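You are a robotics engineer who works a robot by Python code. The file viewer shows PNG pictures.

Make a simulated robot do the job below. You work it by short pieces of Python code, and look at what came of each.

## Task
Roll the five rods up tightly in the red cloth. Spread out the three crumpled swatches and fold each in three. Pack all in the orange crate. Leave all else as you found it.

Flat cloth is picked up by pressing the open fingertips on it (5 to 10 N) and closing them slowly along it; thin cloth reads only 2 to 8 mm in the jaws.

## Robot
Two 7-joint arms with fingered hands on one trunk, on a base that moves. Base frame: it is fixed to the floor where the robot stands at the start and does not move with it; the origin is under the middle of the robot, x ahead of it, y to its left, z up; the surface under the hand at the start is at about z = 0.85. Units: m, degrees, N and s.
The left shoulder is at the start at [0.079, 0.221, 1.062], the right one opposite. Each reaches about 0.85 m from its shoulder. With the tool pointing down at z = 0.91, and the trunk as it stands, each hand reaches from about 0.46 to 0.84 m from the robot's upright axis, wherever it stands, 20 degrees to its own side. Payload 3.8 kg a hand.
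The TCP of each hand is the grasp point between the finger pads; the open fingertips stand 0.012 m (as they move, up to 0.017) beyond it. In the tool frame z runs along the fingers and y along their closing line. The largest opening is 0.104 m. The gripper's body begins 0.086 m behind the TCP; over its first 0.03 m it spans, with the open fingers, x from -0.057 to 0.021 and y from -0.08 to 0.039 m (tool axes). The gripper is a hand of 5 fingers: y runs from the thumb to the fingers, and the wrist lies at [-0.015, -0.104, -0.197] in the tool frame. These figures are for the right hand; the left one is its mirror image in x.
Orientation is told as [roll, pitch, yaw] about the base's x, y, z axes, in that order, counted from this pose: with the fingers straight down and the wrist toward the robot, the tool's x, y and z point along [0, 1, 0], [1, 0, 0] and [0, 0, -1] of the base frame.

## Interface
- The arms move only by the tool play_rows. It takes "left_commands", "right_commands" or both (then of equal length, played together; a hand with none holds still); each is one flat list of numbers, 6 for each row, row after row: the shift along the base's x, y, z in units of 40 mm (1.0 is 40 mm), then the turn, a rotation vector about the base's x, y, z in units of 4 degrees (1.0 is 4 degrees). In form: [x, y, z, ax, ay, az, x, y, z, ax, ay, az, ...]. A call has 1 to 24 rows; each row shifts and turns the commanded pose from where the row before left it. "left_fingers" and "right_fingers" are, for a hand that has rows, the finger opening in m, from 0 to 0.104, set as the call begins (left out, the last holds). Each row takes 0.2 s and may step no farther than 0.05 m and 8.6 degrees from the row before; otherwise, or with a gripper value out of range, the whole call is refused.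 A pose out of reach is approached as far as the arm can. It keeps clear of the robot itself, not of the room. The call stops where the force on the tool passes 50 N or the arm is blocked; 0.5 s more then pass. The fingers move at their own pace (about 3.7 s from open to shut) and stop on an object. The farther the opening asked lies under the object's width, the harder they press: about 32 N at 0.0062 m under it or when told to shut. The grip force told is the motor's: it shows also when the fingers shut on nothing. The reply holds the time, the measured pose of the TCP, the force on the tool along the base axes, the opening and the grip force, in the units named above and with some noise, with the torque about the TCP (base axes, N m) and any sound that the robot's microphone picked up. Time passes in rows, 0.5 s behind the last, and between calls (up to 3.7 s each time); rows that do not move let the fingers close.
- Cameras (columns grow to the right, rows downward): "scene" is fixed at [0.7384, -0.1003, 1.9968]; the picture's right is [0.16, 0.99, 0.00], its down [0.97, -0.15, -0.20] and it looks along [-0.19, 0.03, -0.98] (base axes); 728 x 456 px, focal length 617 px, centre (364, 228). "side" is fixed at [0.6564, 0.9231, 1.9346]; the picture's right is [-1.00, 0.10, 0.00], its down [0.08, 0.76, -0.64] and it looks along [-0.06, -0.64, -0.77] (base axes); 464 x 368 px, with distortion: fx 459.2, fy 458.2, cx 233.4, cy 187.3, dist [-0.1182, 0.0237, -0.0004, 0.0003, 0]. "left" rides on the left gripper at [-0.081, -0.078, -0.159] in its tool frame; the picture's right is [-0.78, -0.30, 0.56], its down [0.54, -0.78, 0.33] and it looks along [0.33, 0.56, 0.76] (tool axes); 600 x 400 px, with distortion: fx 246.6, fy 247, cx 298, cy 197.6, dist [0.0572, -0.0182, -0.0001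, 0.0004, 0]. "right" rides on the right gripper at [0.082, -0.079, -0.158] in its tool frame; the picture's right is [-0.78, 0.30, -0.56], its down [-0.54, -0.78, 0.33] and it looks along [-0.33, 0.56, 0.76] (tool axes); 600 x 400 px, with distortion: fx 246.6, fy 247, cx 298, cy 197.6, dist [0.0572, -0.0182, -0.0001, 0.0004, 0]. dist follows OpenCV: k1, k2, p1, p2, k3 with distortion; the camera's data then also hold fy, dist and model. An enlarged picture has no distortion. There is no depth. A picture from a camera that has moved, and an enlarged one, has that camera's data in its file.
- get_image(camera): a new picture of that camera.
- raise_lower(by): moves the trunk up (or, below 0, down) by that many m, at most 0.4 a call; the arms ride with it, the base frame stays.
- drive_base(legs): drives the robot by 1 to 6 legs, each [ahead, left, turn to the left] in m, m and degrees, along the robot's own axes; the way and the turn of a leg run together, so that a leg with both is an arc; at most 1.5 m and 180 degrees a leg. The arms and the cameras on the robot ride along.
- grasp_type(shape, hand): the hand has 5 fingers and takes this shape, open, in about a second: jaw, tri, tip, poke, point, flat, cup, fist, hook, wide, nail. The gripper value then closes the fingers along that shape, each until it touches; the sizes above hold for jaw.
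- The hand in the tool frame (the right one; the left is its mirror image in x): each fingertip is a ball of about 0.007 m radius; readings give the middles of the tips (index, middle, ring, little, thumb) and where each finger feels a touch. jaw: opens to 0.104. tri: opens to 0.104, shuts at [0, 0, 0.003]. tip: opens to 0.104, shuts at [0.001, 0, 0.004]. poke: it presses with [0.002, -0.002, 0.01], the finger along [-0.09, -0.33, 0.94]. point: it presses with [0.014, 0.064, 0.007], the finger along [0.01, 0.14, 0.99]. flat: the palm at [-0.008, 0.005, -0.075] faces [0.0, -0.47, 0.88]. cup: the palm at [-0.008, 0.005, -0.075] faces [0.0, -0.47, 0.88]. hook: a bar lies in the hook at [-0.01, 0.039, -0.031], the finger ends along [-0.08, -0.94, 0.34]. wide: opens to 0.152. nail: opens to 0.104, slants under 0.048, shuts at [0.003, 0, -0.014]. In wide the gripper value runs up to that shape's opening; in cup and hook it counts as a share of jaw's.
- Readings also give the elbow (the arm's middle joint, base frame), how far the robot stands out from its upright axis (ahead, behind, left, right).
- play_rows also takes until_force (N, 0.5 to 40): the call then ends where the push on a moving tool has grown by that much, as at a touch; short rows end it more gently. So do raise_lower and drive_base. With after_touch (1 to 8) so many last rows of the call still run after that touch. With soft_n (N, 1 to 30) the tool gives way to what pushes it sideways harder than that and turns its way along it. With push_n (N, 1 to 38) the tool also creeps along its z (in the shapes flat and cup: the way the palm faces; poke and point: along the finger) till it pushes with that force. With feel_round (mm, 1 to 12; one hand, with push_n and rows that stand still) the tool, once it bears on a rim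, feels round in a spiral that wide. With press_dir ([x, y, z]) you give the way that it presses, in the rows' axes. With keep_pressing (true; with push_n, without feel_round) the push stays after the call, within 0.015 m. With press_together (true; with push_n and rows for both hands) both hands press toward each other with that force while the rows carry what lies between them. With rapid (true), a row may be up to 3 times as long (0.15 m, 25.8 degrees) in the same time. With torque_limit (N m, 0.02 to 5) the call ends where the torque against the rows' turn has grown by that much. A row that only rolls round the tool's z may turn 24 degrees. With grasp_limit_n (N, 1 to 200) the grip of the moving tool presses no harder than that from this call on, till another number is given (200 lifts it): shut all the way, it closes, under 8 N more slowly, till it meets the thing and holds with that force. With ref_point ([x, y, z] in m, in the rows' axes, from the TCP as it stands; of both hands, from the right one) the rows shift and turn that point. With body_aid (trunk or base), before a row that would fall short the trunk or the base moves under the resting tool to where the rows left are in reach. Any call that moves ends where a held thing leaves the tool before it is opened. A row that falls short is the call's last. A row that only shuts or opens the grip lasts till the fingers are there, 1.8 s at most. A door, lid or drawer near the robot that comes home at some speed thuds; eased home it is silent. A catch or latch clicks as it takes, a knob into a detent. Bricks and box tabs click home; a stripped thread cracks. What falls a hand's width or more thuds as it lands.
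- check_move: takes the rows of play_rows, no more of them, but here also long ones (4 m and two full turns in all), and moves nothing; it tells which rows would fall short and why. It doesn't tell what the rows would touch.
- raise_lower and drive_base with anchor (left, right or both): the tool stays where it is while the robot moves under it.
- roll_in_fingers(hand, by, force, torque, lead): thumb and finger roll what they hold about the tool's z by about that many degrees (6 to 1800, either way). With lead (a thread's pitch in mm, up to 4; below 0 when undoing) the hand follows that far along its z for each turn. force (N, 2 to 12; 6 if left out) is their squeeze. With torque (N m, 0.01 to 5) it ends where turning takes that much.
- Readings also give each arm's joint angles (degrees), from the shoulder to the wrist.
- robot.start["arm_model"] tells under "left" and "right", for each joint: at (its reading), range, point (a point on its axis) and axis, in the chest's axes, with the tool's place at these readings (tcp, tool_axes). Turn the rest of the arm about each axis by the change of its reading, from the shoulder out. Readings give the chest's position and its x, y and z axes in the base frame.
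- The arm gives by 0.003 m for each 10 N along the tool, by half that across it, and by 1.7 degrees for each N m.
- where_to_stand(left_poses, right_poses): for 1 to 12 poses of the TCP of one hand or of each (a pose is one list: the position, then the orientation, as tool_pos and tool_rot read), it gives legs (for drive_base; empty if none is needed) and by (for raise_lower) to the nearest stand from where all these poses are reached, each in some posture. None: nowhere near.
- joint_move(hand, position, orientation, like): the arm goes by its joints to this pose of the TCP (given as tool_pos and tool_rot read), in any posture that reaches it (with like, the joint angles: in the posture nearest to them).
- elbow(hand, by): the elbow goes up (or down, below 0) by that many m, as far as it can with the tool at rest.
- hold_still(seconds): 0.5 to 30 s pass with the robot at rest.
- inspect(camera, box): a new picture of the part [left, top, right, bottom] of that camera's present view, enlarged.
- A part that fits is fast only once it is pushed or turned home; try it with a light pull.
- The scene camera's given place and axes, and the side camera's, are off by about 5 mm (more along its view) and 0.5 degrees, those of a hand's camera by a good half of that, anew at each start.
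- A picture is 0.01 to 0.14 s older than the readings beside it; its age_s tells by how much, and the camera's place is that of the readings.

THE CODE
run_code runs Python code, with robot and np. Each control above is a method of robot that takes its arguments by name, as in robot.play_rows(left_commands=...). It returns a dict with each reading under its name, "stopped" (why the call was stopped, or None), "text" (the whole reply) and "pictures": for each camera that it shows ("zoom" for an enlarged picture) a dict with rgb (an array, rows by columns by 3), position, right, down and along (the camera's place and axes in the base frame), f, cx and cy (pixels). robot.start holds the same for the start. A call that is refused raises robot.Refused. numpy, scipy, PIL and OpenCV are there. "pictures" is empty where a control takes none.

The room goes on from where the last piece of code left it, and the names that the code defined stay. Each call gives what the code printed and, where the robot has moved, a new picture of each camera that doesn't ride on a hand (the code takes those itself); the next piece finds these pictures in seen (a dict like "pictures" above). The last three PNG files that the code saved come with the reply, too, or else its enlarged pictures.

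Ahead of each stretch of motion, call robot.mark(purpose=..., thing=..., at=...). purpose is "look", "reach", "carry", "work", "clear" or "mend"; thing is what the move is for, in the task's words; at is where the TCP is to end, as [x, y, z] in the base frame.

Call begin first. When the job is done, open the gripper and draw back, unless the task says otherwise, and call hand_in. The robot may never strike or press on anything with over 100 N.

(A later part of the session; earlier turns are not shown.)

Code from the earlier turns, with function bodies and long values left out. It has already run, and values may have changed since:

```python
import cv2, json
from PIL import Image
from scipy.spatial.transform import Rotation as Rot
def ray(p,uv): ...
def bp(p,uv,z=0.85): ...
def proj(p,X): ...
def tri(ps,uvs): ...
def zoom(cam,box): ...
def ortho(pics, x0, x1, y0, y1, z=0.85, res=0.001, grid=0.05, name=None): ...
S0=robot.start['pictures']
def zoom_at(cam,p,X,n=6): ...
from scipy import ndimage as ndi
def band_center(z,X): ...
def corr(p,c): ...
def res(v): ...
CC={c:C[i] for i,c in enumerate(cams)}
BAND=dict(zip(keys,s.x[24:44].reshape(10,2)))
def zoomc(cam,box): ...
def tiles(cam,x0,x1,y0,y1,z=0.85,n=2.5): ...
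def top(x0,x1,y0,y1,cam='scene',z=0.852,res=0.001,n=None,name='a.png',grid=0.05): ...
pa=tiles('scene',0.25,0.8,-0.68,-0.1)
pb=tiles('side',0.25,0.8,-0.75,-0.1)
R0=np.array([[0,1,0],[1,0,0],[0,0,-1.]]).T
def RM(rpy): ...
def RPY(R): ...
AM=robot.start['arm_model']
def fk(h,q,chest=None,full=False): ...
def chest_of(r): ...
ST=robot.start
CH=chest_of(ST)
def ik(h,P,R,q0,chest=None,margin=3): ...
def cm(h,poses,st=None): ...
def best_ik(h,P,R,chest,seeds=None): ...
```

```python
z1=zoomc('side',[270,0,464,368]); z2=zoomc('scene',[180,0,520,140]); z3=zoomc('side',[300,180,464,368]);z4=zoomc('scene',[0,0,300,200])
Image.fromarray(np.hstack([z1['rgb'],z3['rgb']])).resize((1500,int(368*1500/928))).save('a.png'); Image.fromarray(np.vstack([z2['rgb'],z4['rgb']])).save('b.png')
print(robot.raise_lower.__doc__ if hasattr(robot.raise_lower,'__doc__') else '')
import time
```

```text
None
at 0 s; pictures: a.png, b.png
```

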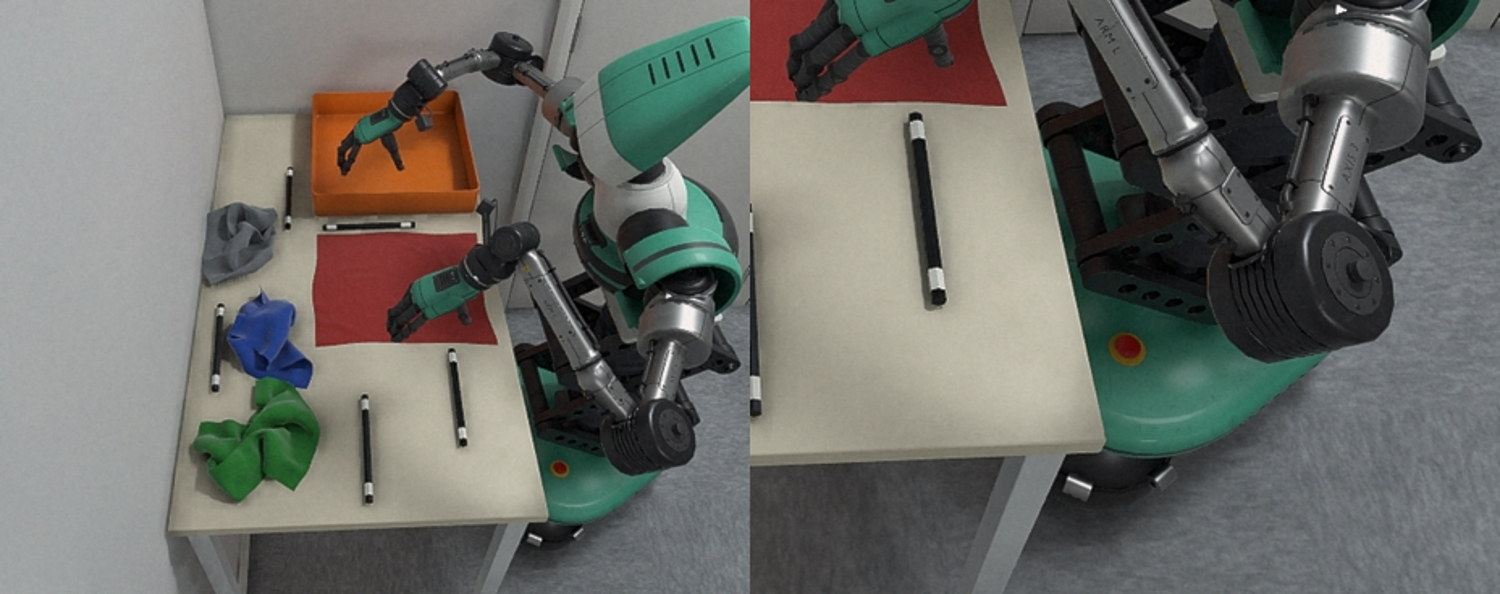

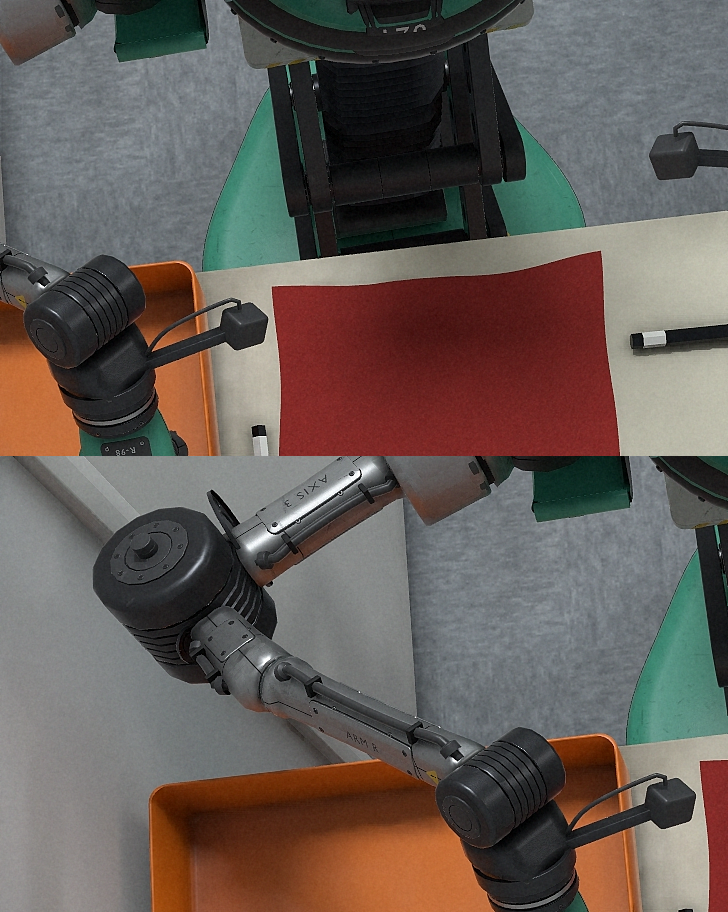

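```python
scc=corr(S0['scene'],CC['scene']); sdc=corr(S0['side'],CC['side'])
print('right wall foot',bp(scc,[(178,25),(183,120)],0.0)); print('back wall foot',bp(scc,[(692,355),(727,351)],0.0),bp(scc,[(694,366),(727,362)],0.08))
def upd(r,show=True):
    global ST,CH
    if 'left_tool_pos' in r:
        ST=r; CH=chest_of(r)
    if show:
        print('t=%.1f stopped=%s'%(r['clock'],r['stopped']),'base',r['robot x, y, heading'])
        for h in ('left','right'):
            print(' ',h[0],r[h+'_tool_pos'],r[h+'_tool_rot'],'F',r[h+'_force'],'open',r[h+'_opening'],'grip',r[h+'_grasp_force'],'elb',np.round(r[h+'_elbow'],2))
        std=('clock','left_tool','right_tool','left_force','right_force','left_torque','right_torque','left_opening','right_opening','left_grasp','right_grasp','left_shape','right_shape','left_fingertips','right_fingertips','left_joint','right_joint','left_elbow','right_elbow','trunk travel','robot x','stands out','chest ')
        for l in r['text'].split('\n'):
            if not l.startswith(std): print('  >',l)
    return r
def pose(h): return np.array(ST[h+'_tool_pos']),RM(ST[h+'_tool_rot'])
def asR(o): return RM(o) if np.ndim(o)==1 else np.array(o)
def path(h,wps,start=None,smooth=0.012):
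    # dense path through waypoints with rounded corners; returns arrays P, Rot and cost
    p,R=start or pose(h); Ps=[p];Qs=[Rot.from_matrix(R).as_quat()]
    for P,o in wps:
        P=np.array(P,float); R2=R if o is None else asR(o); rv=Rot.from_matrix(R2@R.T).as_rotvec()
        n=max(1,int(max(np.linalg.norm(P-p)/0.001,np.degrees(np.linalg.norm(rv))/0.2)))
        t=np.arange(1,n+1)/n
        Ps+=list(p+(P-p)*t[:,None]); Qs+=list((Rot.from_rotvec(rv*t[:,None])*Rot.from_matrix(R)).as_quat()); p,R=P,R2
    Ps=np.array(Ps);Qs=np.array(Qs)
    for i in range(1,len(Qs)):
        if Qs[i]@Qs[i-1]<0: Qs[i]*=-1
    if smooth and len(Ps)>8:
        k=min(int(smooth/0.001*3),len(Ps)-1); X=np.c_[Ps,Qs]
        Xp=np.vstack([2*X[0]-X[k:0:-1],X,2*X[-1]-X[-2:-k-2:-1]])
        X=ndi.gaussian_filter1d(Xp,k/3,axis=0,truncate=3)[k:-k]; Ps=X[:,:3];Qs=X[:,3:]
    return Ps,Qs
def prof(n,ease=True):
    w=np.ones(n)
    if ease and n>=4:
        w[0]=0.5; w[-1]=0.3; w[-2]=0.7
        if n>=8: w[1]=0.85; w[-3]=0.9
    return np.r_[0,np.cumsum(w)]/w.sum()
def rows_from(P,Q):
    R=Rot.from_quat(Q); rv=np.degrees((R[1:]*R[:-1].inv()).as_rotvec())
    return np.c_[np.diff(P,axis=0)/0.04,rv/4]
def plan(L=None,R=None,step=0.035,n=None,smooth=0.012,ease=True):
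    ps={h:path(h,w,smooth=smooth) for h,w in (('left',L),('right',R)) if w is not None}
    if n is None:
        m=max(len(p[0]) for p in ps.values())*0.001; n=max(1,int(np.ceil(m/step)))
        if ease and n>=3: n+=2 if n>=6 else 1
    s=prof(n,ease); out={}
    for h,(P,Q) in ps.items():
        idx=s*(len(P)-1); X=np.c_[P,Q]; Y=np.array([np.interp(idx,np.arange(len(P)),X[:,j]) for j in range(7)]).T
        out[h]=rows_from(Y[:,:3],Y[:,3:])
    return out
def flat(a): return [float(x) for x in np.ravel(a)]
def chk(rows):
    n=len(next(iter(rows.values()))); k=int(np.ceil(n/24)); a={}
    for h,r in rows.items():
        if k>1:
            r=np.array([np.r_[r[i:i+k,:3].sum(0),r[i:i+k,3:].sum(0)] for i in range(0,n,k)])
        a[h+'_commands']=flat(r)
    t=robot.check_move(**a)['text']
    return '\n'.join(l for l in t.split('\n') if 'fingertips at' not in l)
def play(rows,lf=None,rf=None,show=True,**kw):
    n=len(next(iter(rows.values()))); k=int(np.ceil(n/24)); m=int(np.ceil(n/k))
    for i in range(0,n,m):
        a={h+'_commands':flat(r[i:i+m]) for h,r in rows.items()}
        if i==0:
            if lf is not None: a['left_fingers']=float(lf)
            if rf is not None: a['right_fingers']=float(rf)
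        r=upd(robot.play_rows(**a,**kw),show and i+m>=n)
        if r['stopped']:
            if not(show and i+m>=n): upd(r)
            break
    return r
def go(L=None,R=None,lf=None,rf=None,step=0.035,n=None,smooth=0.012,ease=True,check=True,hold=0,show=True,**kw):
    rows=plan(L,R,step,n,smooth,ease)
    if check:
        t=chk(rows)
        if 'fall short' in t: print(t); raise RuntimeError('short')
    if hold: rows={h:np.vstack([r,np.zeros((hold,6))]) for h,r in rows.items()}
    return play(rows,lf,rf,show,**kw)
def fingers(lf=None,rf=None,n=2,**kw):
    rows={h:np.zeros((n,6)) for h,f in (('left',lf),('right',rf)) if f is not None}
    return play(rows,lf,rf,**kw)
def img(cam):
    p=robot.get_image(camera=cam)['pictures'][cam]
    return corr(p,CC[cam]) if cam in ('scene','side') else p
def save(name,*ims,v=False):
    ims=[i['rgb'] if isinstance(i,dict) else i for i in ims]
    H=max(i.shape[0] for i in ims);W=max(i.shape[1] for i in ims)
    ims=[np.pad(i,((0,0 if v else H-i.shape[0]),(0,W-i.shape[1] if v else 0),(0,0))) for i in ims]
    Image.fromarray(np.vstack(ims) if v else np.hstack(ims)).save(name)
def mark(p,t,at): robot.mark(purpose=p,thing=t,at=[float(x) for x in at])
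mark('reach','rod',[0.852,0.145,0.862])
upd(robot.drive_base(legs=[[0.11,0,0]]))
print(ST['chest position'],ST['stands out'])
go(L=[([0.80,0.16,0.98],[0,-4,0]),([0.838,0.145,0.925],[0,-5,-0.6])],R=[([0.69,-0.285,0.975],[0,3,-2]),([0.716,-0.290,0.945],[0,5,-2.3])],lf=0.032,rf=0.032,step=0.025)
print(ST['left_fingertips'],ST['right_fingertips'])
pl,pr=img('left'),img('right'); save('a.png',pl,pr)
save('b.png',zoomc('side',[110,60,270,190]),zoomc('side',[100,150,260,280]))
```

```text
right wall foot [[-0.4763 -0.5776 -0.    ]
 [-0.1214 -0.599  -0.    ]]
back wall foot [[0.9276 0.9014 0.    ]
 [0.9338 1.0132 0.    ]] [[0.9525 0.8585 0.08  ]
 [0.9575 0.9596 0.08  ]]
t=1.7 stopped=None base [0.1076, -0.001, 0.0]
  l [0.59, 0.2222, 1.0226] [0.0, 0.4, 0.1] F [-0.5, 0.4, 0.2] open 0.1036 grip 0.1 elb [0.33 0.48 1.06]
  r [0.6407, -0.2455, 0.9679] [-0.2, -0.3, 0.1] F [-0.1, -0.3, -0.3] open 0.1036 grip 0.0 elb [ 0.32 -0.49  1.07]
[0.1492, 0.0001, 1.0713] [0.6, 0.36, 0.55, 0.56]
t=5.3 stopped=None base [0.108, -0.001, 0.0]
  l [0.8401, 0.1452, 0.9238] [0.1, -4.9, -0.6] F [0.2, 0.5, 0.1] open 0.0307 grip 0.0 elb [0.45 0.34 1.03]
  r [0.7172, -0.2901, 0.9448] [0.1, 5.2, -2.4] F [0.0, 0.4, -0.2] open 0.031 grip 0.0 elb [ 0.36 -0.46  1.06]
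  > left joints allow a turn about the tool's z of: [70.0, -70.0]
  > right joints allow a turn about the tool's z of: [120.0, -110.0]
[[-0.0064, 0.0226, 0.0045], [0.011, 0.0233, 0.0035], [0.0271, 0.0228, -0.0003], [0.0422, 0.026, -0.0121], [0.0001, -0.0235, 0.0026]] [[0.0065, 0.0233, 0.0041], [-0.0111, 0.0234, 0.0034], [-0.0273, 0.0238, 0.0005], [-0.0437, 0.0258, -0.0118], [0.0003, -0.0239, 0.0033]]
at 5 s; pictures: scene, side, a.png, b.png
```

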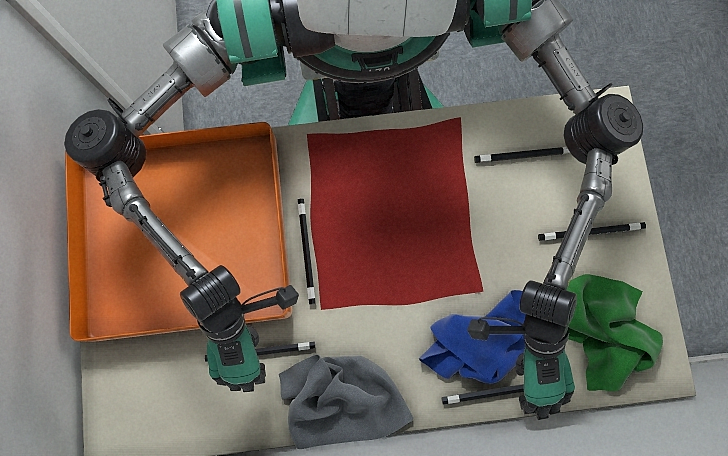

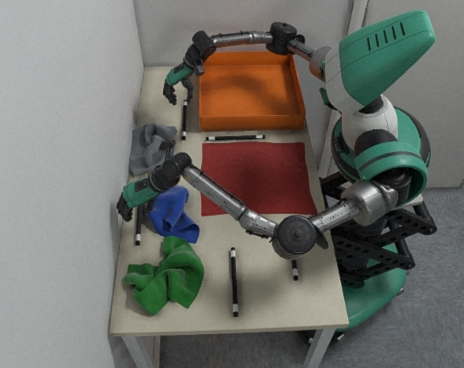

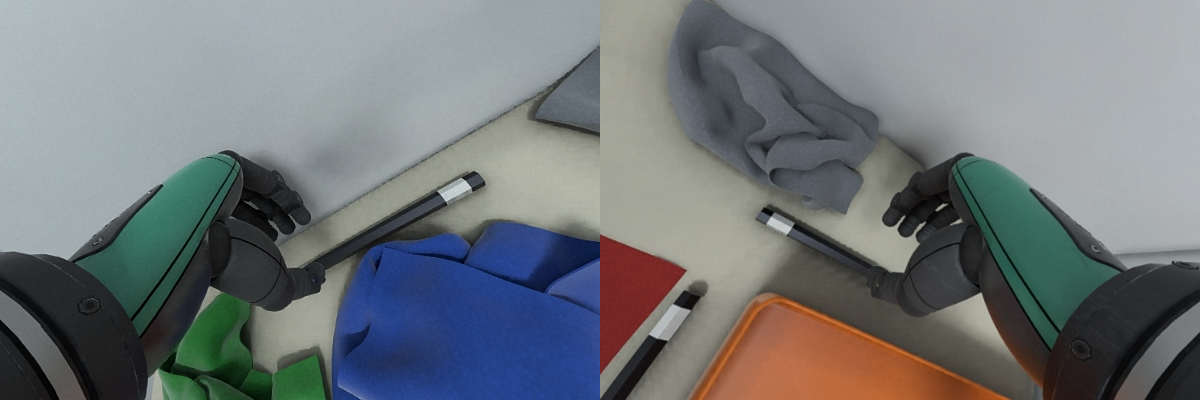

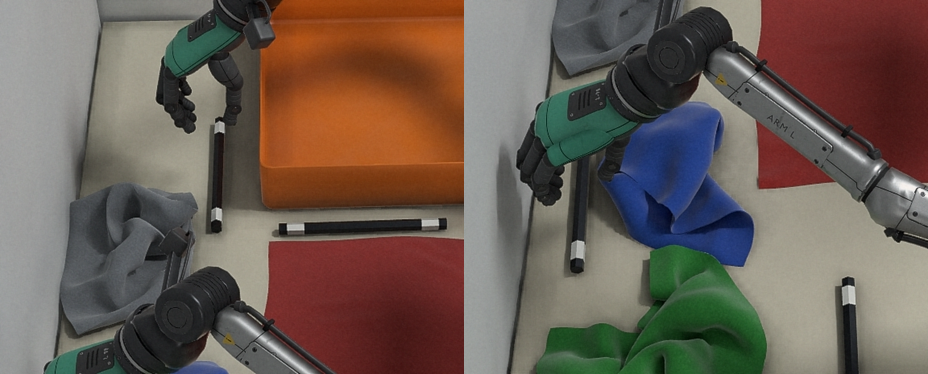

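```python
def toolplane(p,h,xoff=0.0,res=0.0004,ax='x'):
    P,R=pose(h); ys=np.arange(0.09,-0.10,-res); zs=np.arange(-0.13,0.04,res)
    ZZ,YY=np.meshgrid(zs,ys,indexing='ij'); T=np.c_[np.full(ZZ.size,xoff),YY.ravel(),ZZ.ravel()]
    uv=proj(p,T@R.T+P).astype(np.float32)
    im=cv2.remap(p['rgb'],uv[:,0].reshape(ZZ.shape),uv[:,1].reshape(ZZ.shape),cv2.INTER_CUBIC)
    im=(255*(im/255.)**0.6).astype(np.uint8)
    for y in np.arange(-0.08,0.09,0.02):
        for z in np.arange(-0.12,0.04,0.02): cv2.drawMarker(im,(int((0.09-y)/res),int((z+0.13)/res)),(255,255,0) if abs(y)+abs(z)>1e-6 else (255,0,0),0,7,1)
    for t in ST[h+'_fingertips']: cv2.circle(im,(int((0.09-t[1])/res),int((t[2]+0.13)/res)),int(0.007/res),(0,255,255),1)
    return im
def tipmarks(p,h):
    P,R=pose(h); im=p['rgb'].copy()
    for t in ST[h+'_fingertips']:
        X=R@np.array(t)+P; u,v=proj(p,X)[0]; cv2.circle(im,(int(u),int(v)),int(0.007*p['f']/((X-p['position'])@p['along'])),(0,255,255),1)
    return im
def zat(cam,X,n=6):
    p=corr(S0[cam],CC[cam]) if cam in ('scene','side') else img(cam)
    uv=proj(p,X)[0]; H,W=p['rgb'].shape[:2]; w,h=W/n,H/n
    L=min(max(uv[0]-w/2,0),W-w); T=min(max(uv[1]-h/2,0),H-h)
    return zoomc(cam,[L,T,L+w,T+h])
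zr=zat('side',pose('right')[0]+[0,0,0.04]); zl=zat('side',pose('left')[0]+[0,0,0.04],5)
save('a.png',toolplane(zr,'right'),toolplane(zl,'left',0.0),tipmarks(zr,'right'))
save('b.png',tipmarks(zat('left',pose('left')[0],3),'left'),tipmarks(zat('right',pose('right')[0],3),'right'))
z=zat('left',[0.8506,0.0331,0.858]); b=band_center(z,[0.8506,0.0331,0.858]); print(bp(z,b[1:3],0.858))
z=zat('right',[0.7143,-0.2158,0.858]); b=band_center(z,[0.7143,-0.2158,0.858]); print(bp(z,b[1:3],0.858))
print(bp(pl,[(350,205),(450,145),(280,243)],0.851))
```

```text
[0.848 0.03  0.858]
[ 0.7108 -0.2135  0.858 ]
[[0.8943 0.1134 0.851 ]
 [0.8918 0.0073 0.851 ]
 [0.9021 0.2118 0.851 ]]
at 5 s; pictures: a.png, b.png
```

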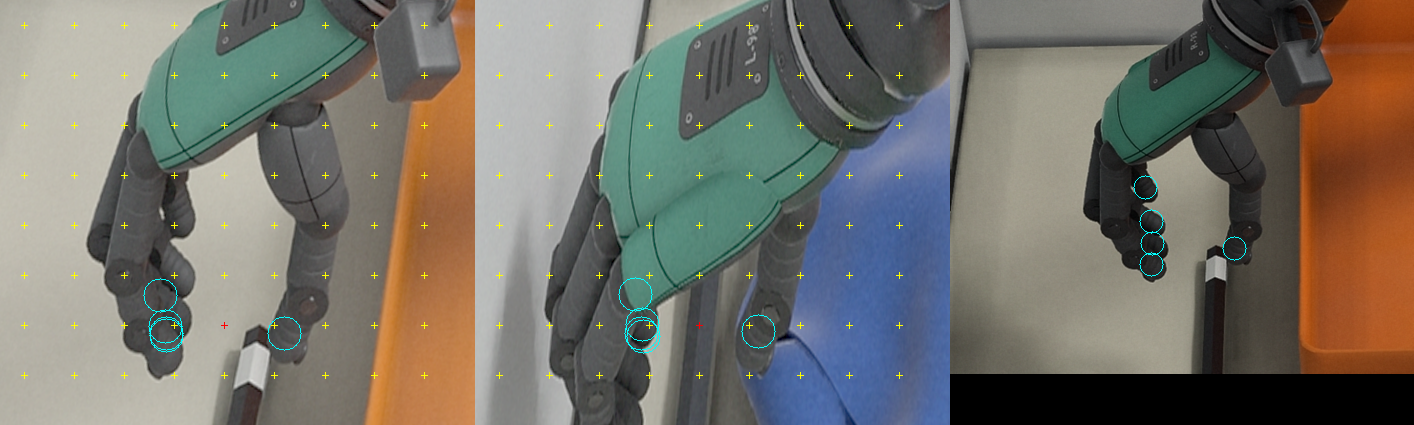

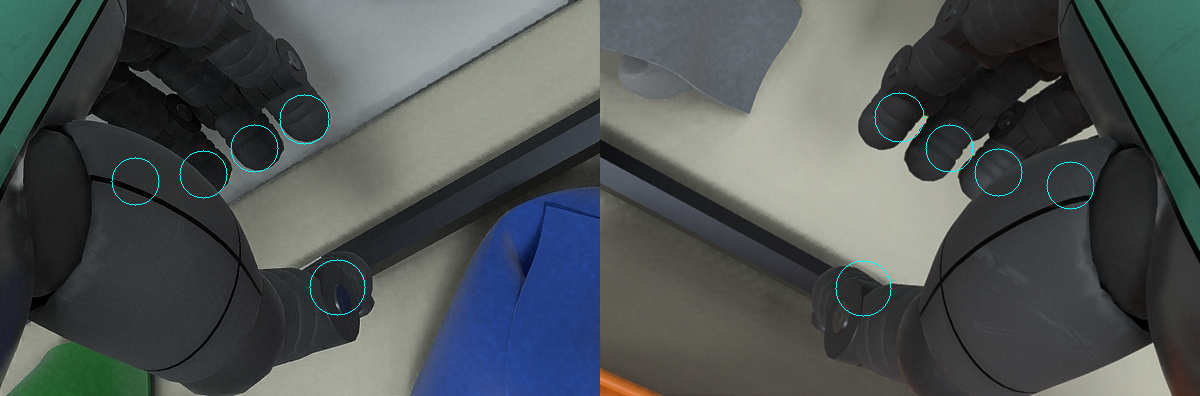

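```python
mark('reach','rod',[0.849,0.145,0.862])
go(L=[([0.847,0.145,0.895],[0,-5,-0.6]),([0.8485,0.145,0.874],[0,-5,-0.6])],R=[([0.713,-0.290,0.90],[0,5,-2.3]),([0.7115,-0.290,0.874],[0,5,-2.3])],lf=0.027,rf=0.028,step=0.02)
go(L=[([0.8485,0.145,0.862],[0,-5,-0.6])],R=[([0.7115,-0.290,0.862],[0,5,-2.3])],n=4,until_force=3,check=False)
save('a.png',tipmarks(zat('left',pose('left')[0],3),'left'),tipmarks(zat('right',pose('right')[0],3),'right'))
save('b.png',zat('side',pose('left')[0]+[0,0,0.02]),zat('side',pose('right')[0]+[0,0,0.02]))
```

```text
t=7.4 stopped=None base [0.108, -0.001, 0.0]
  l [0.8476, 0.1448, 0.8744] [0.1, -4.9, -0.6] F [-0.1, 0.2, 0.0] open 0.029 grip 0.0 elb [0.45 0.34 1.01]
  r [0.7112, -0.2905, 0.8736] [0.1, 4.9, -2.3] F [0.3, -0.3, -0.2] open 0.0274 grip 0.0 elb [ 0.34 -0.47  1.04]
  > left joints allow a turn about the tool's z of: [70.0, -70.0]
  > right joints allow a turn about the tool's z of: [140.0, -120.0]
t=8.7 stopped=None base [0.108, -0.001, 0.0]
  l [0.8486, 0.1453, 0.8625] [0.0, -4.9, -0.6] F [-0.1, 0.4, 0.3] open 0.029 grip 0.1 elb [0.45 0.34 1.  ]
  r [0.7114, -0.2896, 0.8624] [0.1, 4.9, -2.3] F [0.2, 0.1, 0.0] open 0.0274 grip 0.1 elb [ 0.34 -0.47  1.04]
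  > left joints allow a turn about the tool's z of: [70.0, -70.0]
  > right joints allow a turn about the tool's z of: [140.0, -120.0]
at 9 s; pictures: scene, side, a.png, b.png
```

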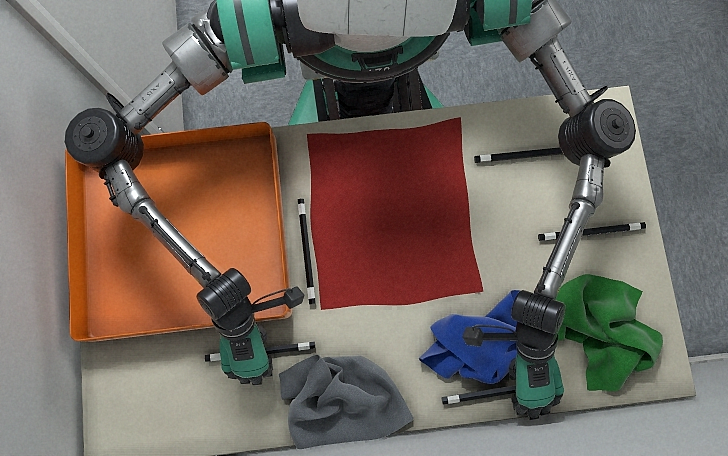

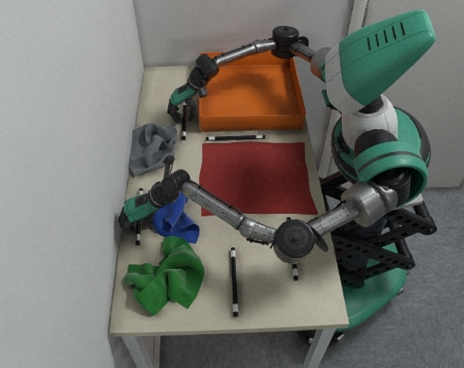

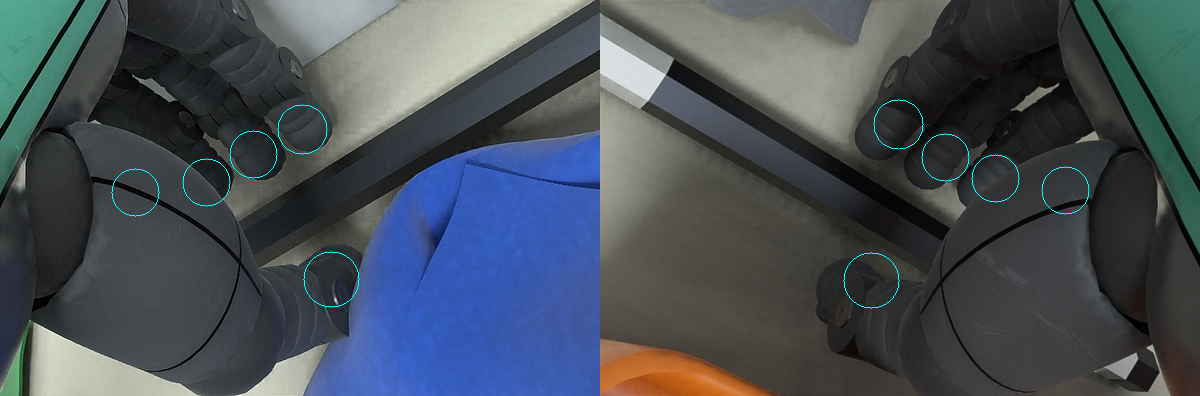

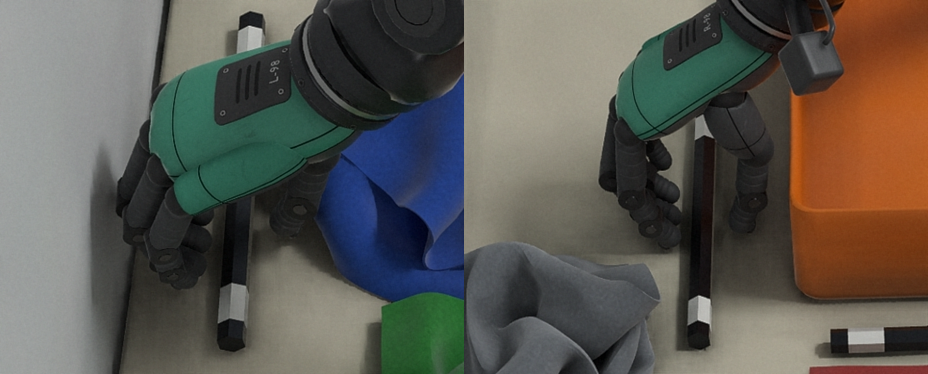

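```python
go(L=[([0.8485,0.145,0.8575],[0,-5,-0.6])],R=[([0.7115,-0.290,0.8575],[0,5,-2.3])],n=3,until_force=2,check=False,ease=False)
print(ST['text'])
```

```text
t=9.7 stopped=stopped in row 3 (right hand): the force on the tool changed by as much as was asked; the commanded pose now lies on the row's line, as far along as the tool got base [0.108, -0.001, 0.0]
  l [0.8478, 0.1459, 0.8611] [0.0, -4.8, -0.6] F [-0.2, 0.5, 0.4] open 0.029 grip 0.1 elb [0.45 0.34 1.  ]
  r [0.7116, -0.2897, 0.8622] [-0.4, 4.9, -2.3] F [0.0, -0.2, 0.3] open 0.0274 grip 0.0 elb [ 0.34 -0.47  1.04]
  > right_touch: [[0.0095, 0.0225, 0.0113], -, -, -, -]
  > left joints allow a turn about the tool's z of: [70.0, -70.0]
  > right joints allow a turn about the tool's z of: [140.0, -120.0]
  > stopped in row 3 (right hand): the force on the tool changed by as much as was asked; the commanded pose now lies on the row's line, as far along as the tool got
clock: 9.7
left_tool_pos: [0.8478, 0.1459, 0.8611]
left_tool_rot: [0.0, -4.8, -0.6]
left_force: [-0.2, 0.5, 0.4]
left_torque: [-0.06, 0.0, -0.04]
left_opening: 0.029
left_grasp_force: 0.1
left_shape: jaw
left_fingertips: [[-0.0052, 0.0204, 0.0039], [0.0107, 0.021, 0.0019], [0.0276, 0.0209, 0.0003], [0.0434, 0.0234, -0.012], [0.0009, -0.021, 0.0026]]
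left_joint angles: [89.1, 28.6, -67.4, 70.3, 46.3, -66.3, 40.3]
left_elbow: [0.452, 0.338, 1.0044]
right_tool_pos: [0.7116, -0.2897, 0.8622]
right_tool_rot: [-0.4, 4.9, -2.3]
right_force: [0.0, -0.2, 0.3]
right_torque: [0.03, -0.02, 0.02]
right_opening: 0.0274
right_grasp_force: 0.0
right_shape: jaw
right_fingertips: [[0.0062, 0.0216, 0.0041], [-0.011, 0.0209, 0.0041], [-0.0265, 0.022, 0.0004], [-0.0425, 0.0239, -0.0114], [-0.0009, -0.021, 0.0033]]
right_touch: [[0.0095, 0.0225, 0.0113], -, -, -, -]
right_joint angles: [91.6, 63.7, -73.8, 101.0, 64.6, -71.2, 41.0]
right_elbow: [0.3429, -0.47, 1.0372]
left joints allow a turn about the tool's z of: [70.0, -70.0]
right joints allow a turn about the tool's z of: [140.0, -120.0]
trunk travel left (down, up): [-0.15, 0.306]
robot x, y, heading: [0.108, -0.001, 0.0]
stands out: [0.8, 0.36, 0.42, 0.54]
chest position: [0.1509, 0.0002, 1.0713]
chest axes: [[0.97, 0.0014, -0.2432], [-0.0014, 1.0, 0.0], [0.2432, 0.0004, 0.97]]
stopped in row 3 (right hand): the force on the tool changed by as much as was asked; the commanded pose now lies on the row's line, as far along as the tool got
at 10 s; pictures: scene, side
```

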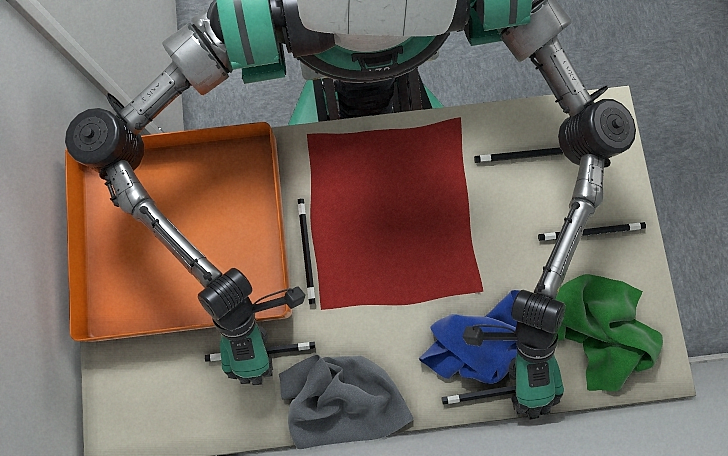

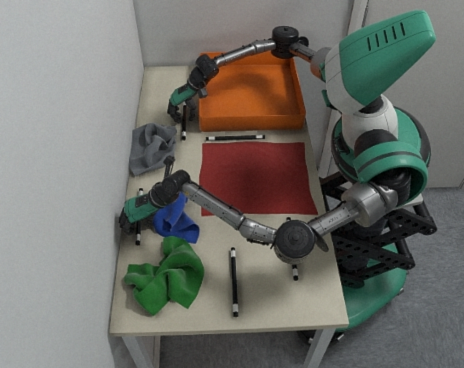

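```python
fingers(lf=0.0,rf=0.0,n=4,grasp_limit_n=12)
save('a.png',tipmarks(zat('left',pose('left')[0],3),'left'),tipmarks(zat('right',pose('right')[0],3),'right'))
okg=all(0.007<ST[h+'_opening']<0.018 for h in ('left','right'))
if okg:
    mark('carry','rod',[0.42,0.02,0.865])
    go(L=[([0.846,0.145,0.90],[0,-5,-0.6]),([0.80,0.145,0.97],[0,-3,-2])],R=[([0.712,-0.290,0.92],[0,4,-2.3]),([0.70,-0.27,0.97],[0,0,-3])],step=0.025)
    save('b.png',img('left'),img('right'))
```

```text
t=12.1 stopped=None base [0.108, -0.001, 0.0]
  l [0.8478, 0.1453, 0.8643] [-0.1, -5.5, -0.6] F [-0.2, 0.5, 4.7] open 0.0083 grip 5.0 elb [0.45 0.34 1.  ]
  r [0.7111, -0.2896, 0.8628] [-0.4, 4.9, -2.3] F [0.4, -0.2, 1.9] open 0.005 grip 11.5 elb [ 0.34 -0.47  1.04]
  > left_mean force: [-0.05, 0.63, 1.61]
  > left_touch: [[-0.0061, 0.0038, 0.0064], [0.011, 0.0043, 0.0058], [0.0304, 0.0031, 0.0064], -, [0.0002, -0.0072, 0.006]]
  > right_mean force: [0.29, -0.22, 0.97]
  > right_touch: [[0.0065, 0.0048, 0.0057], [-0.0113, 0.0035, 0.0061], [-0.0274, 0.0025, 0.004], -, [0.0, -0.0082, 0.0049]]
  > left joints allow a turn about the tool's z of: [70.0, -70.0]
  > right joints allow a turn about the tool's z of: [140.0, -120.0]
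at 12 s; pictures: scene, side, a.png
```

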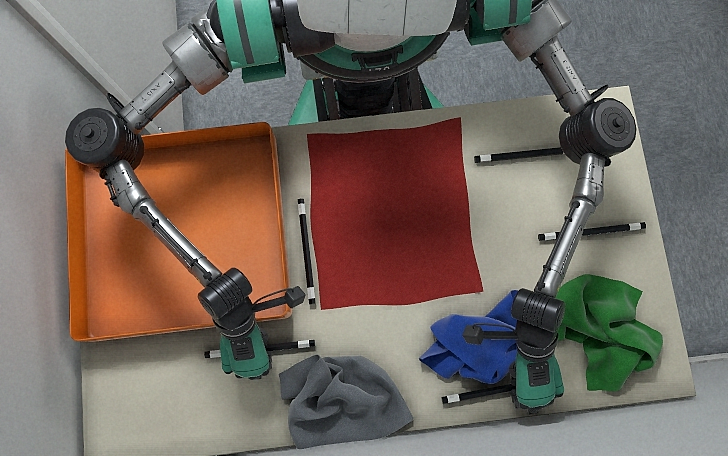

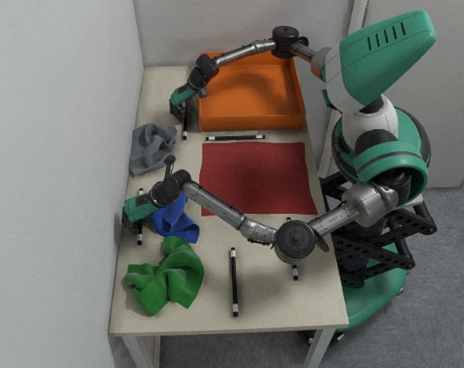

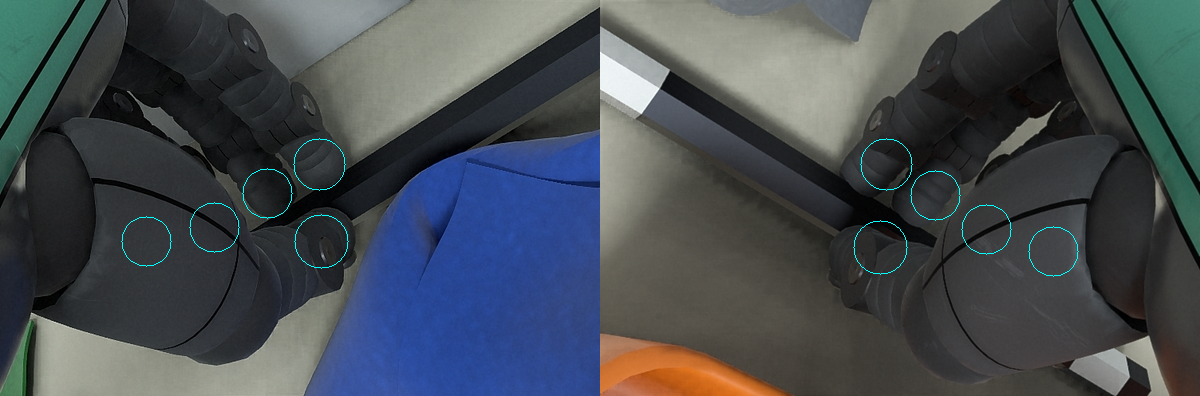

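```python
mark('carry','rod',[0.42,0.02,0.865])
go(L=[([0.847,0.145,0.885],[0,-5,-0.6])],R=[([0.7115,-0.290,0.885],[0,5,-2.3])],n=4,check=False)
print(ST['left_fingertips'],ST['right_fingertips'])
save('a.png',tipmarks(zat('left',pose('left')[0],2),'left'),tipmarks(zat('right',pose('right')[0],2),'right'))
save('b.png',zat('side',pose('left')[0]+[0,0,0.0]),zat('side',pose('right')[0]+[0,0,0.0]))
```

```text
t=13.1 stopped=stopped in row 4 (left hand): the held thing left the tool; the commanded pose is now the measured one base [0.108, -0.001, 0.0]
  l [0.8473, 0.1453, 0.8808] [0.0, -5.0, -0.6] F [0.1, 0.4, -0.1] open 0.0016 grip 0.0 elb [0.45 0.34 1.01]
  r [0.7112, -0.2901, 0.883] [0.0, 4.9, -2.3] F [0.4, 0.1, 0.0] open 0.0 grip 0.1 elb [ 0.34 -0.47  1.04]
  > left joints allow a turn about the tool's z of: [70.0, -70.0]
  > right joints allow a turn about the tool's z of: [140.0, -120.0]
  > stopped in row 4 (left hand): the held thing left the tool; the commanded pose is now the measured one
[[-0.0059, 0.0069, 0.0035], [0.0117, 0.0082, 0.004], [0.0283, 0.0041, -0.0001], [0.0417, 0.0054, -0.0114], [-0.0005, -0.0086, 0.0029]] [[0.0066, 0.005, 0.0044], [-0.0114, 0.005, 0.0041], [-0.028, 0.0032, -0.0001], [-0.0424, 0.0057, -0.0129], [0.0005, -0.0062, 0.003]]
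at 14 s; pictures: scene, side, a.png, b.png
```

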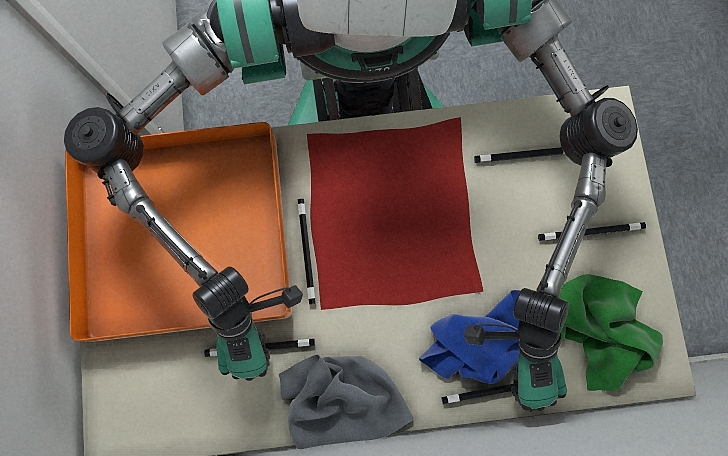

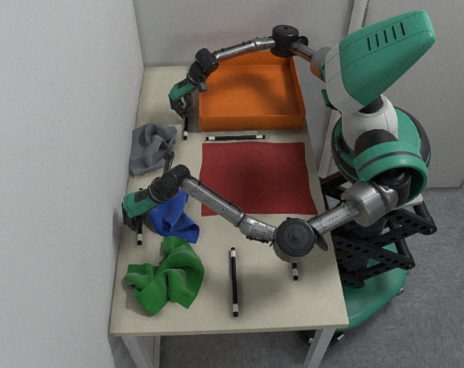

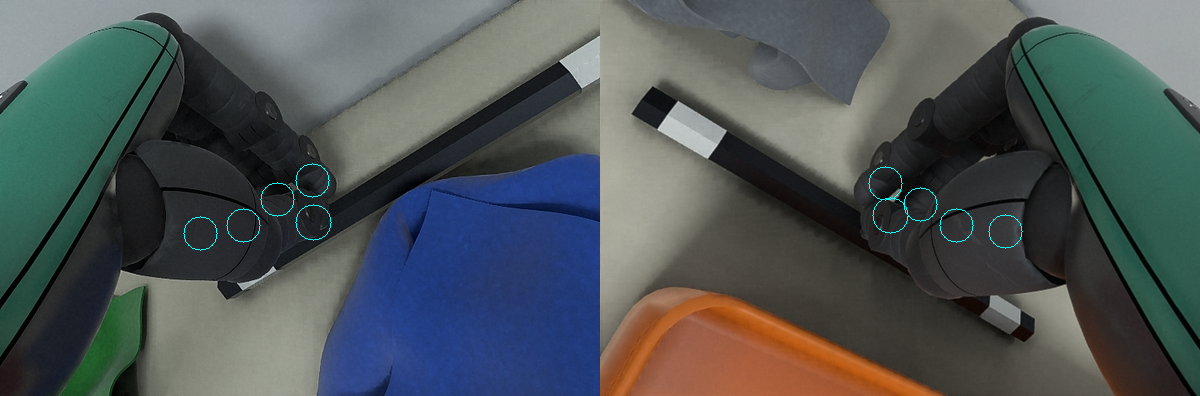

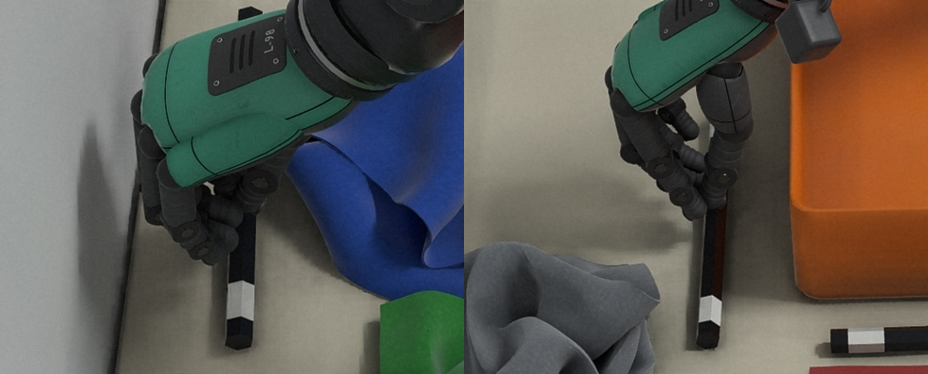

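```python
mark('mend','rod',[0.825,0.145,0.925])
go(L=[([0.842,0.145,0.90],[0,-3,-0.6]),([0.822,0.145,0.925],[0,0,-0.6])],R=[([0.716,-0.290,0.905],[0,3,-2.3]),([0.735,-0.297,0.93],[0,0,-2.3])],step=0.025)
upd(robot.grasp_type(shape='nail',hand='left'),False); upd(robot.grasp_type(shape='nail',hand='right'))
print(ST['left_fingertips'],ST['right_fingertips'])
def rod_from(cam,a,b,z=0.856,n=None):
    out=[]
    for q in (a,b):
        X=[q[0],q[1],z]; zz=zat(cam,X,n or (6 if cam in('scene','side') else 3)); c=band_center(zz,X)
        out.append(bp(zz,c[1:3],z)[:2] if c is not None and c[0]<0.03*zz['f']/np.linalg.norm(X-zz['position']) else None)
    return out
for cam in ('scene','side','left'): print(cam,rod_from(cam,BAND['3a'],BAND['3b']))
for cam in ('scene','side','right'): print(cam,rod_from(cam,BAND['4a'],BAND['4b']))
save('a.png',tipmarks(img('left'),'left'),tipmarks(img('right'),'right'))
```

```text
t=15.4 stopped=None base [0.108, -0.001, 0.0]
  l [0.8219, 0.1447, 0.9253] [0.2, -0.2, -0.6] F [0.3, 0.2, 0.1] open 0.0 grip 2.9 elb [0.46 0.34 1.03]
  r [0.735, -0.2974, 0.9304] [-0.1, 0.2, -2.2] F [-0.1, 0.1, -0.5] open 0.0 grip 3.1 elb [ 0.35 -0.46  1.05]
  > left joints allow a turn about the tool's z of: [70.0, -70.0]
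  > right joints allow a turn about the tool's z of: [130.0, -110.0]
t=17.5 stopped=None base [0.108, -0.001, 0.0]
  l [0.8221, 0.1446, 0.9251] [0.2, -0.2, -0.6] F [0.2, 0.2, -0.1] open 0.104 grip 0.0 elb [0.46 0.34 1.03]
  r [0.7349, -0.2973, 0.9301] [-0.1, 0.2, -2.2] F [0.0, 0.1, -0.3] open 0.0938 grip 0.0 elb [ 0.35 -0.46  1.05]
[[-0.0006, 0.0587, 0.002], [0.0092, -0.0038, -0.0472], [0.025, -0.0078, -0.0557], [0.0364, -0.0084, -0.062], [-0.0004, -0.0605, 0.0013]] [[0.0007, 0.0536, 0.0041], [-0.0087, -0.0038, -0.0459], [-0.0247, -0.0078, -0.0521], [-0.0367, -0.0086, -0.0589], [-0.0005, -0.0561, 0.0023]]
scene [array([0.8496, 0.0336]), None]
side [None, array([0.8479, 0.1918])]
left [array([0.8486, 0.03  ]), array([0.8458, 0.1917])]
scene [None, array([ 0.7087, -0.2159])]
side [array([ 0.7014, -0.3796]), array([ 0.7092, -0.2188])]
right [None, array([ 0.7061, -0.2128])]
at 18 s; pictures: scene, side, a.png
```

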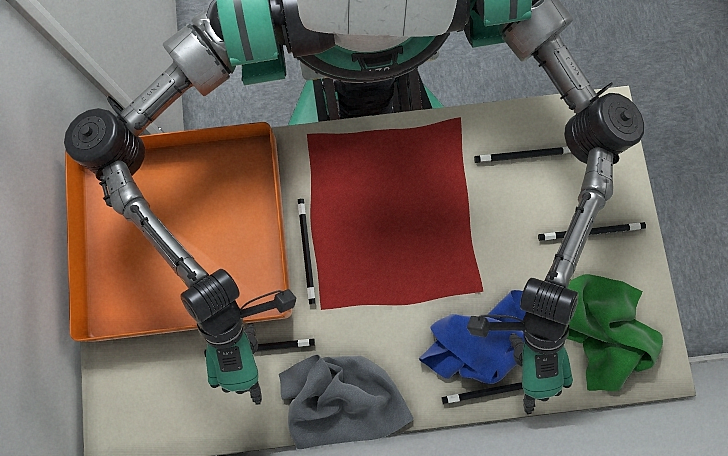

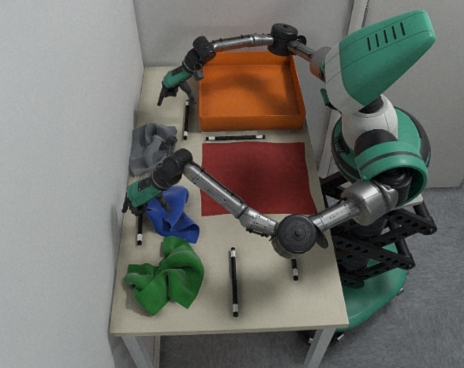

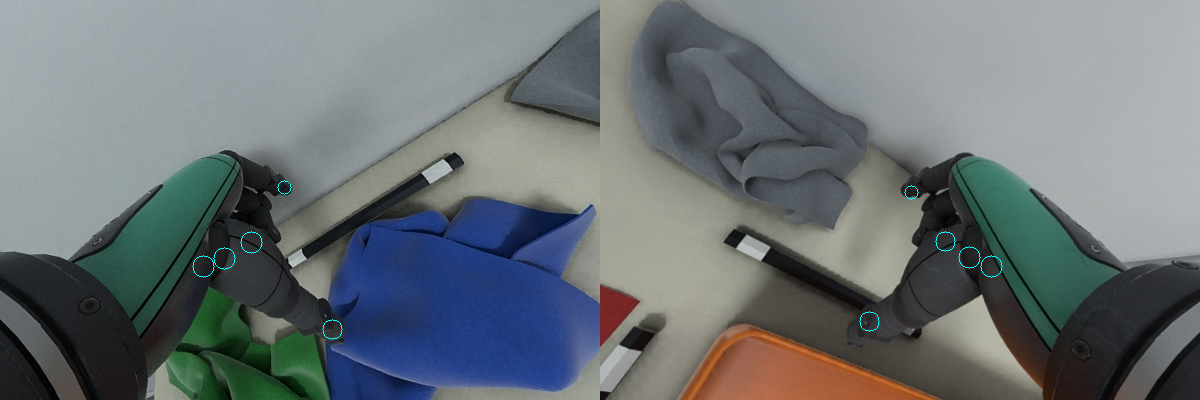

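```python
go(L=[([0.832,0.130,0.905],[0,0,-0.6])],R=[([0.722,-0.296,0.925],[0,2,-2.3])],lf=0.025,rf=0.025,n=10,check=False)
print(ST['left_fingertips'],ST['right_fingertips'])
save('a.png',tipmarks(zat('left',pose('left')[0],2),'left'),tipmarks(zat('right',pose('right')[0],2),'right'))
zr=zat('side',pose('right')[0]+[0,0,0.04]); zl=zat('side',pose('left')[0]+[0,0,0.04],5)
save('b.png',toolplane(zr,'right'),toolplane(zl,'left',0.0),tipmarks(zl,'left'))
```

```text
t=20.2 stopped=None base [0.108, -0.001, 0.0]
  l [0.8319, 0.1303, 0.9052] [0.0, 0.2, -0.6] F [0.3, 0.1, 0.0] open 0.025 grip 0.0 elb [0.46 0.32 1.02]
  r [0.7219, -0.2958, 0.9252] [0.1, 1.7, -2.3] F [0.4, 0.0, 0.2] open 0.0253 grip 0.0 elb [ 0.35 -0.47  1.05]
  > left joints allow a turn about the tool's z of: [60.0, -70.0]
  > right joints allow a turn about the tool's z of: [130.0, -110.0]
[[-0.0022, 0.0202, -0.0139], [0.0092, -0.0038, -0.0472], [0.025, -0.0078, -0.0557], [0.0364, -0.0084, -0.062], [-0.0021, -0.0215, -0.0146]] [[0.0019, 0.0185, -0.0139], [-0.0089, -0.0042, -0.047], [-0.0248, -0.0075, -0.0553], [-0.0358, -0.0083, -0.0619], [0.0028, -0.0208, -0.0157]]
at 20 s; pictures: scene, side, a.png, b.png
```

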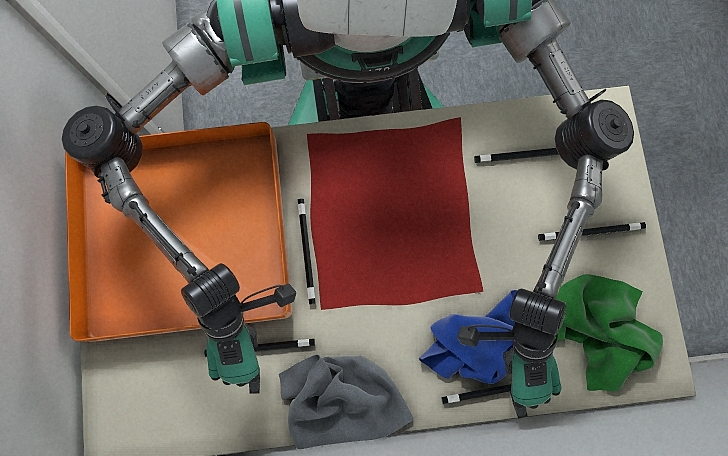

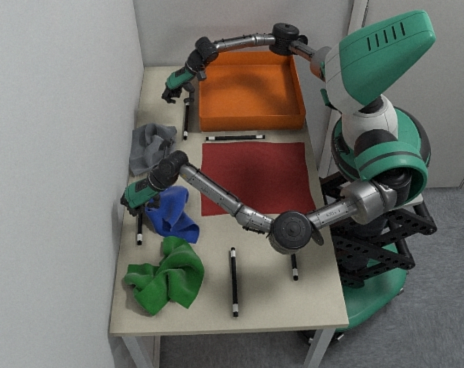

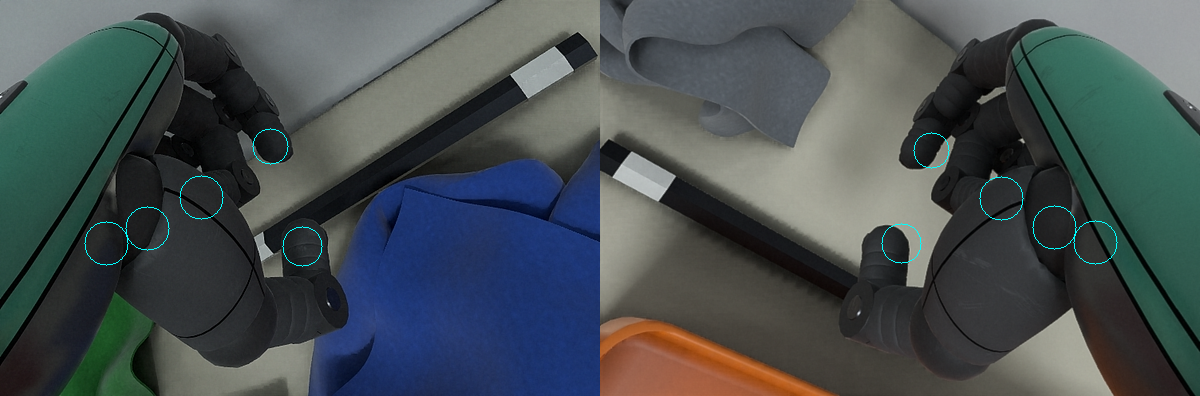

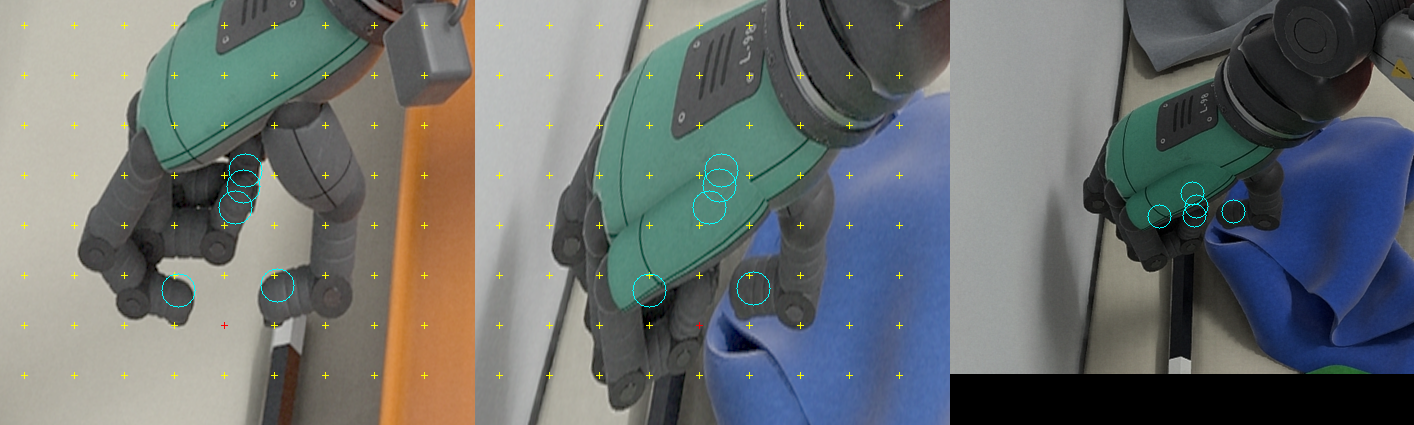

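```python
go(L=[([0.818,0.130,0.925],[0,-1,-0.6])],R=[([0.730,-0.292,0.932],[0,0,-2.3])],n=3,check=False,show=False)
upd(robot.grasp_type(shape='tri',hand='left'),False); upd(robot.grasp_type(shape='tri',hand='right'),False)
go(L=[([0.838,0.133,0.90],[0,-2,0])],R=[([0.716,-0.292,0.922],[0,-1,-2.3])],lf=0.026,rf=0.026,n=12,check=False)
print(ST['left_fingertips'],ST['right_fingertips'])
save('a.png',tipmarks(zat('left',pose('left')[0],2),'left'),tipmarks(zat('right',pose('right')[0],2),'right'))
zr=zat('side',pose('right')[0]+[0,0,0.04]); zl=zat('side',pose('left')[0]+[0,0,0.04],5)
save('b.png',toolplane(zr,'right'),toolplane(zl,'left',0.0),tipmarks(zl,'left'))
save('c.png',zat('right',[0.707,-0.205,0.856],6),zat('left',[0.848,0.02,0.856],6))
```

```text
t=26.3 stopped=None base [0.108, -0.001, 0.0]
  l [0.8387, 0.1328, 0.8998] [0.1, -2.0, -0.2] F [0.0, 0.1, -0.1] open 0.0264 grip 0.1 elb [0.46 0.33 1.02]
  r [0.7171, -0.2912, 0.922] [0.3, -1.3, -2.3] F [0.1, 0.0, 0.0] open 0.025 grip 0.1 elb [ 0.34 -0.48  1.05]
  > left joints allow a turn about the tool's z of: [70.0, -70.0]
  > right joints allow a turn about the tool's z of: [140.0, -120.0]
[[-0.0088, 0.0204, 0.0044], [0.0086, 0.0205, 0.0038], [0.025, -0.007, -0.0557], [0.0379, -0.0075, -0.0621], [0.0001, -0.0208, 0.0026]] [[0.009, 0.0198, 0.0039], [-0.0087, 0.0204, 0.0045], [-0.0255, -0.0075, -0.0552], [-0.0366, -0.0083, -0.0618], [-0.0002, -0.0197, 0.003]]
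at 26 s; pictures: scene, side, a.png, b.png, c.png
```

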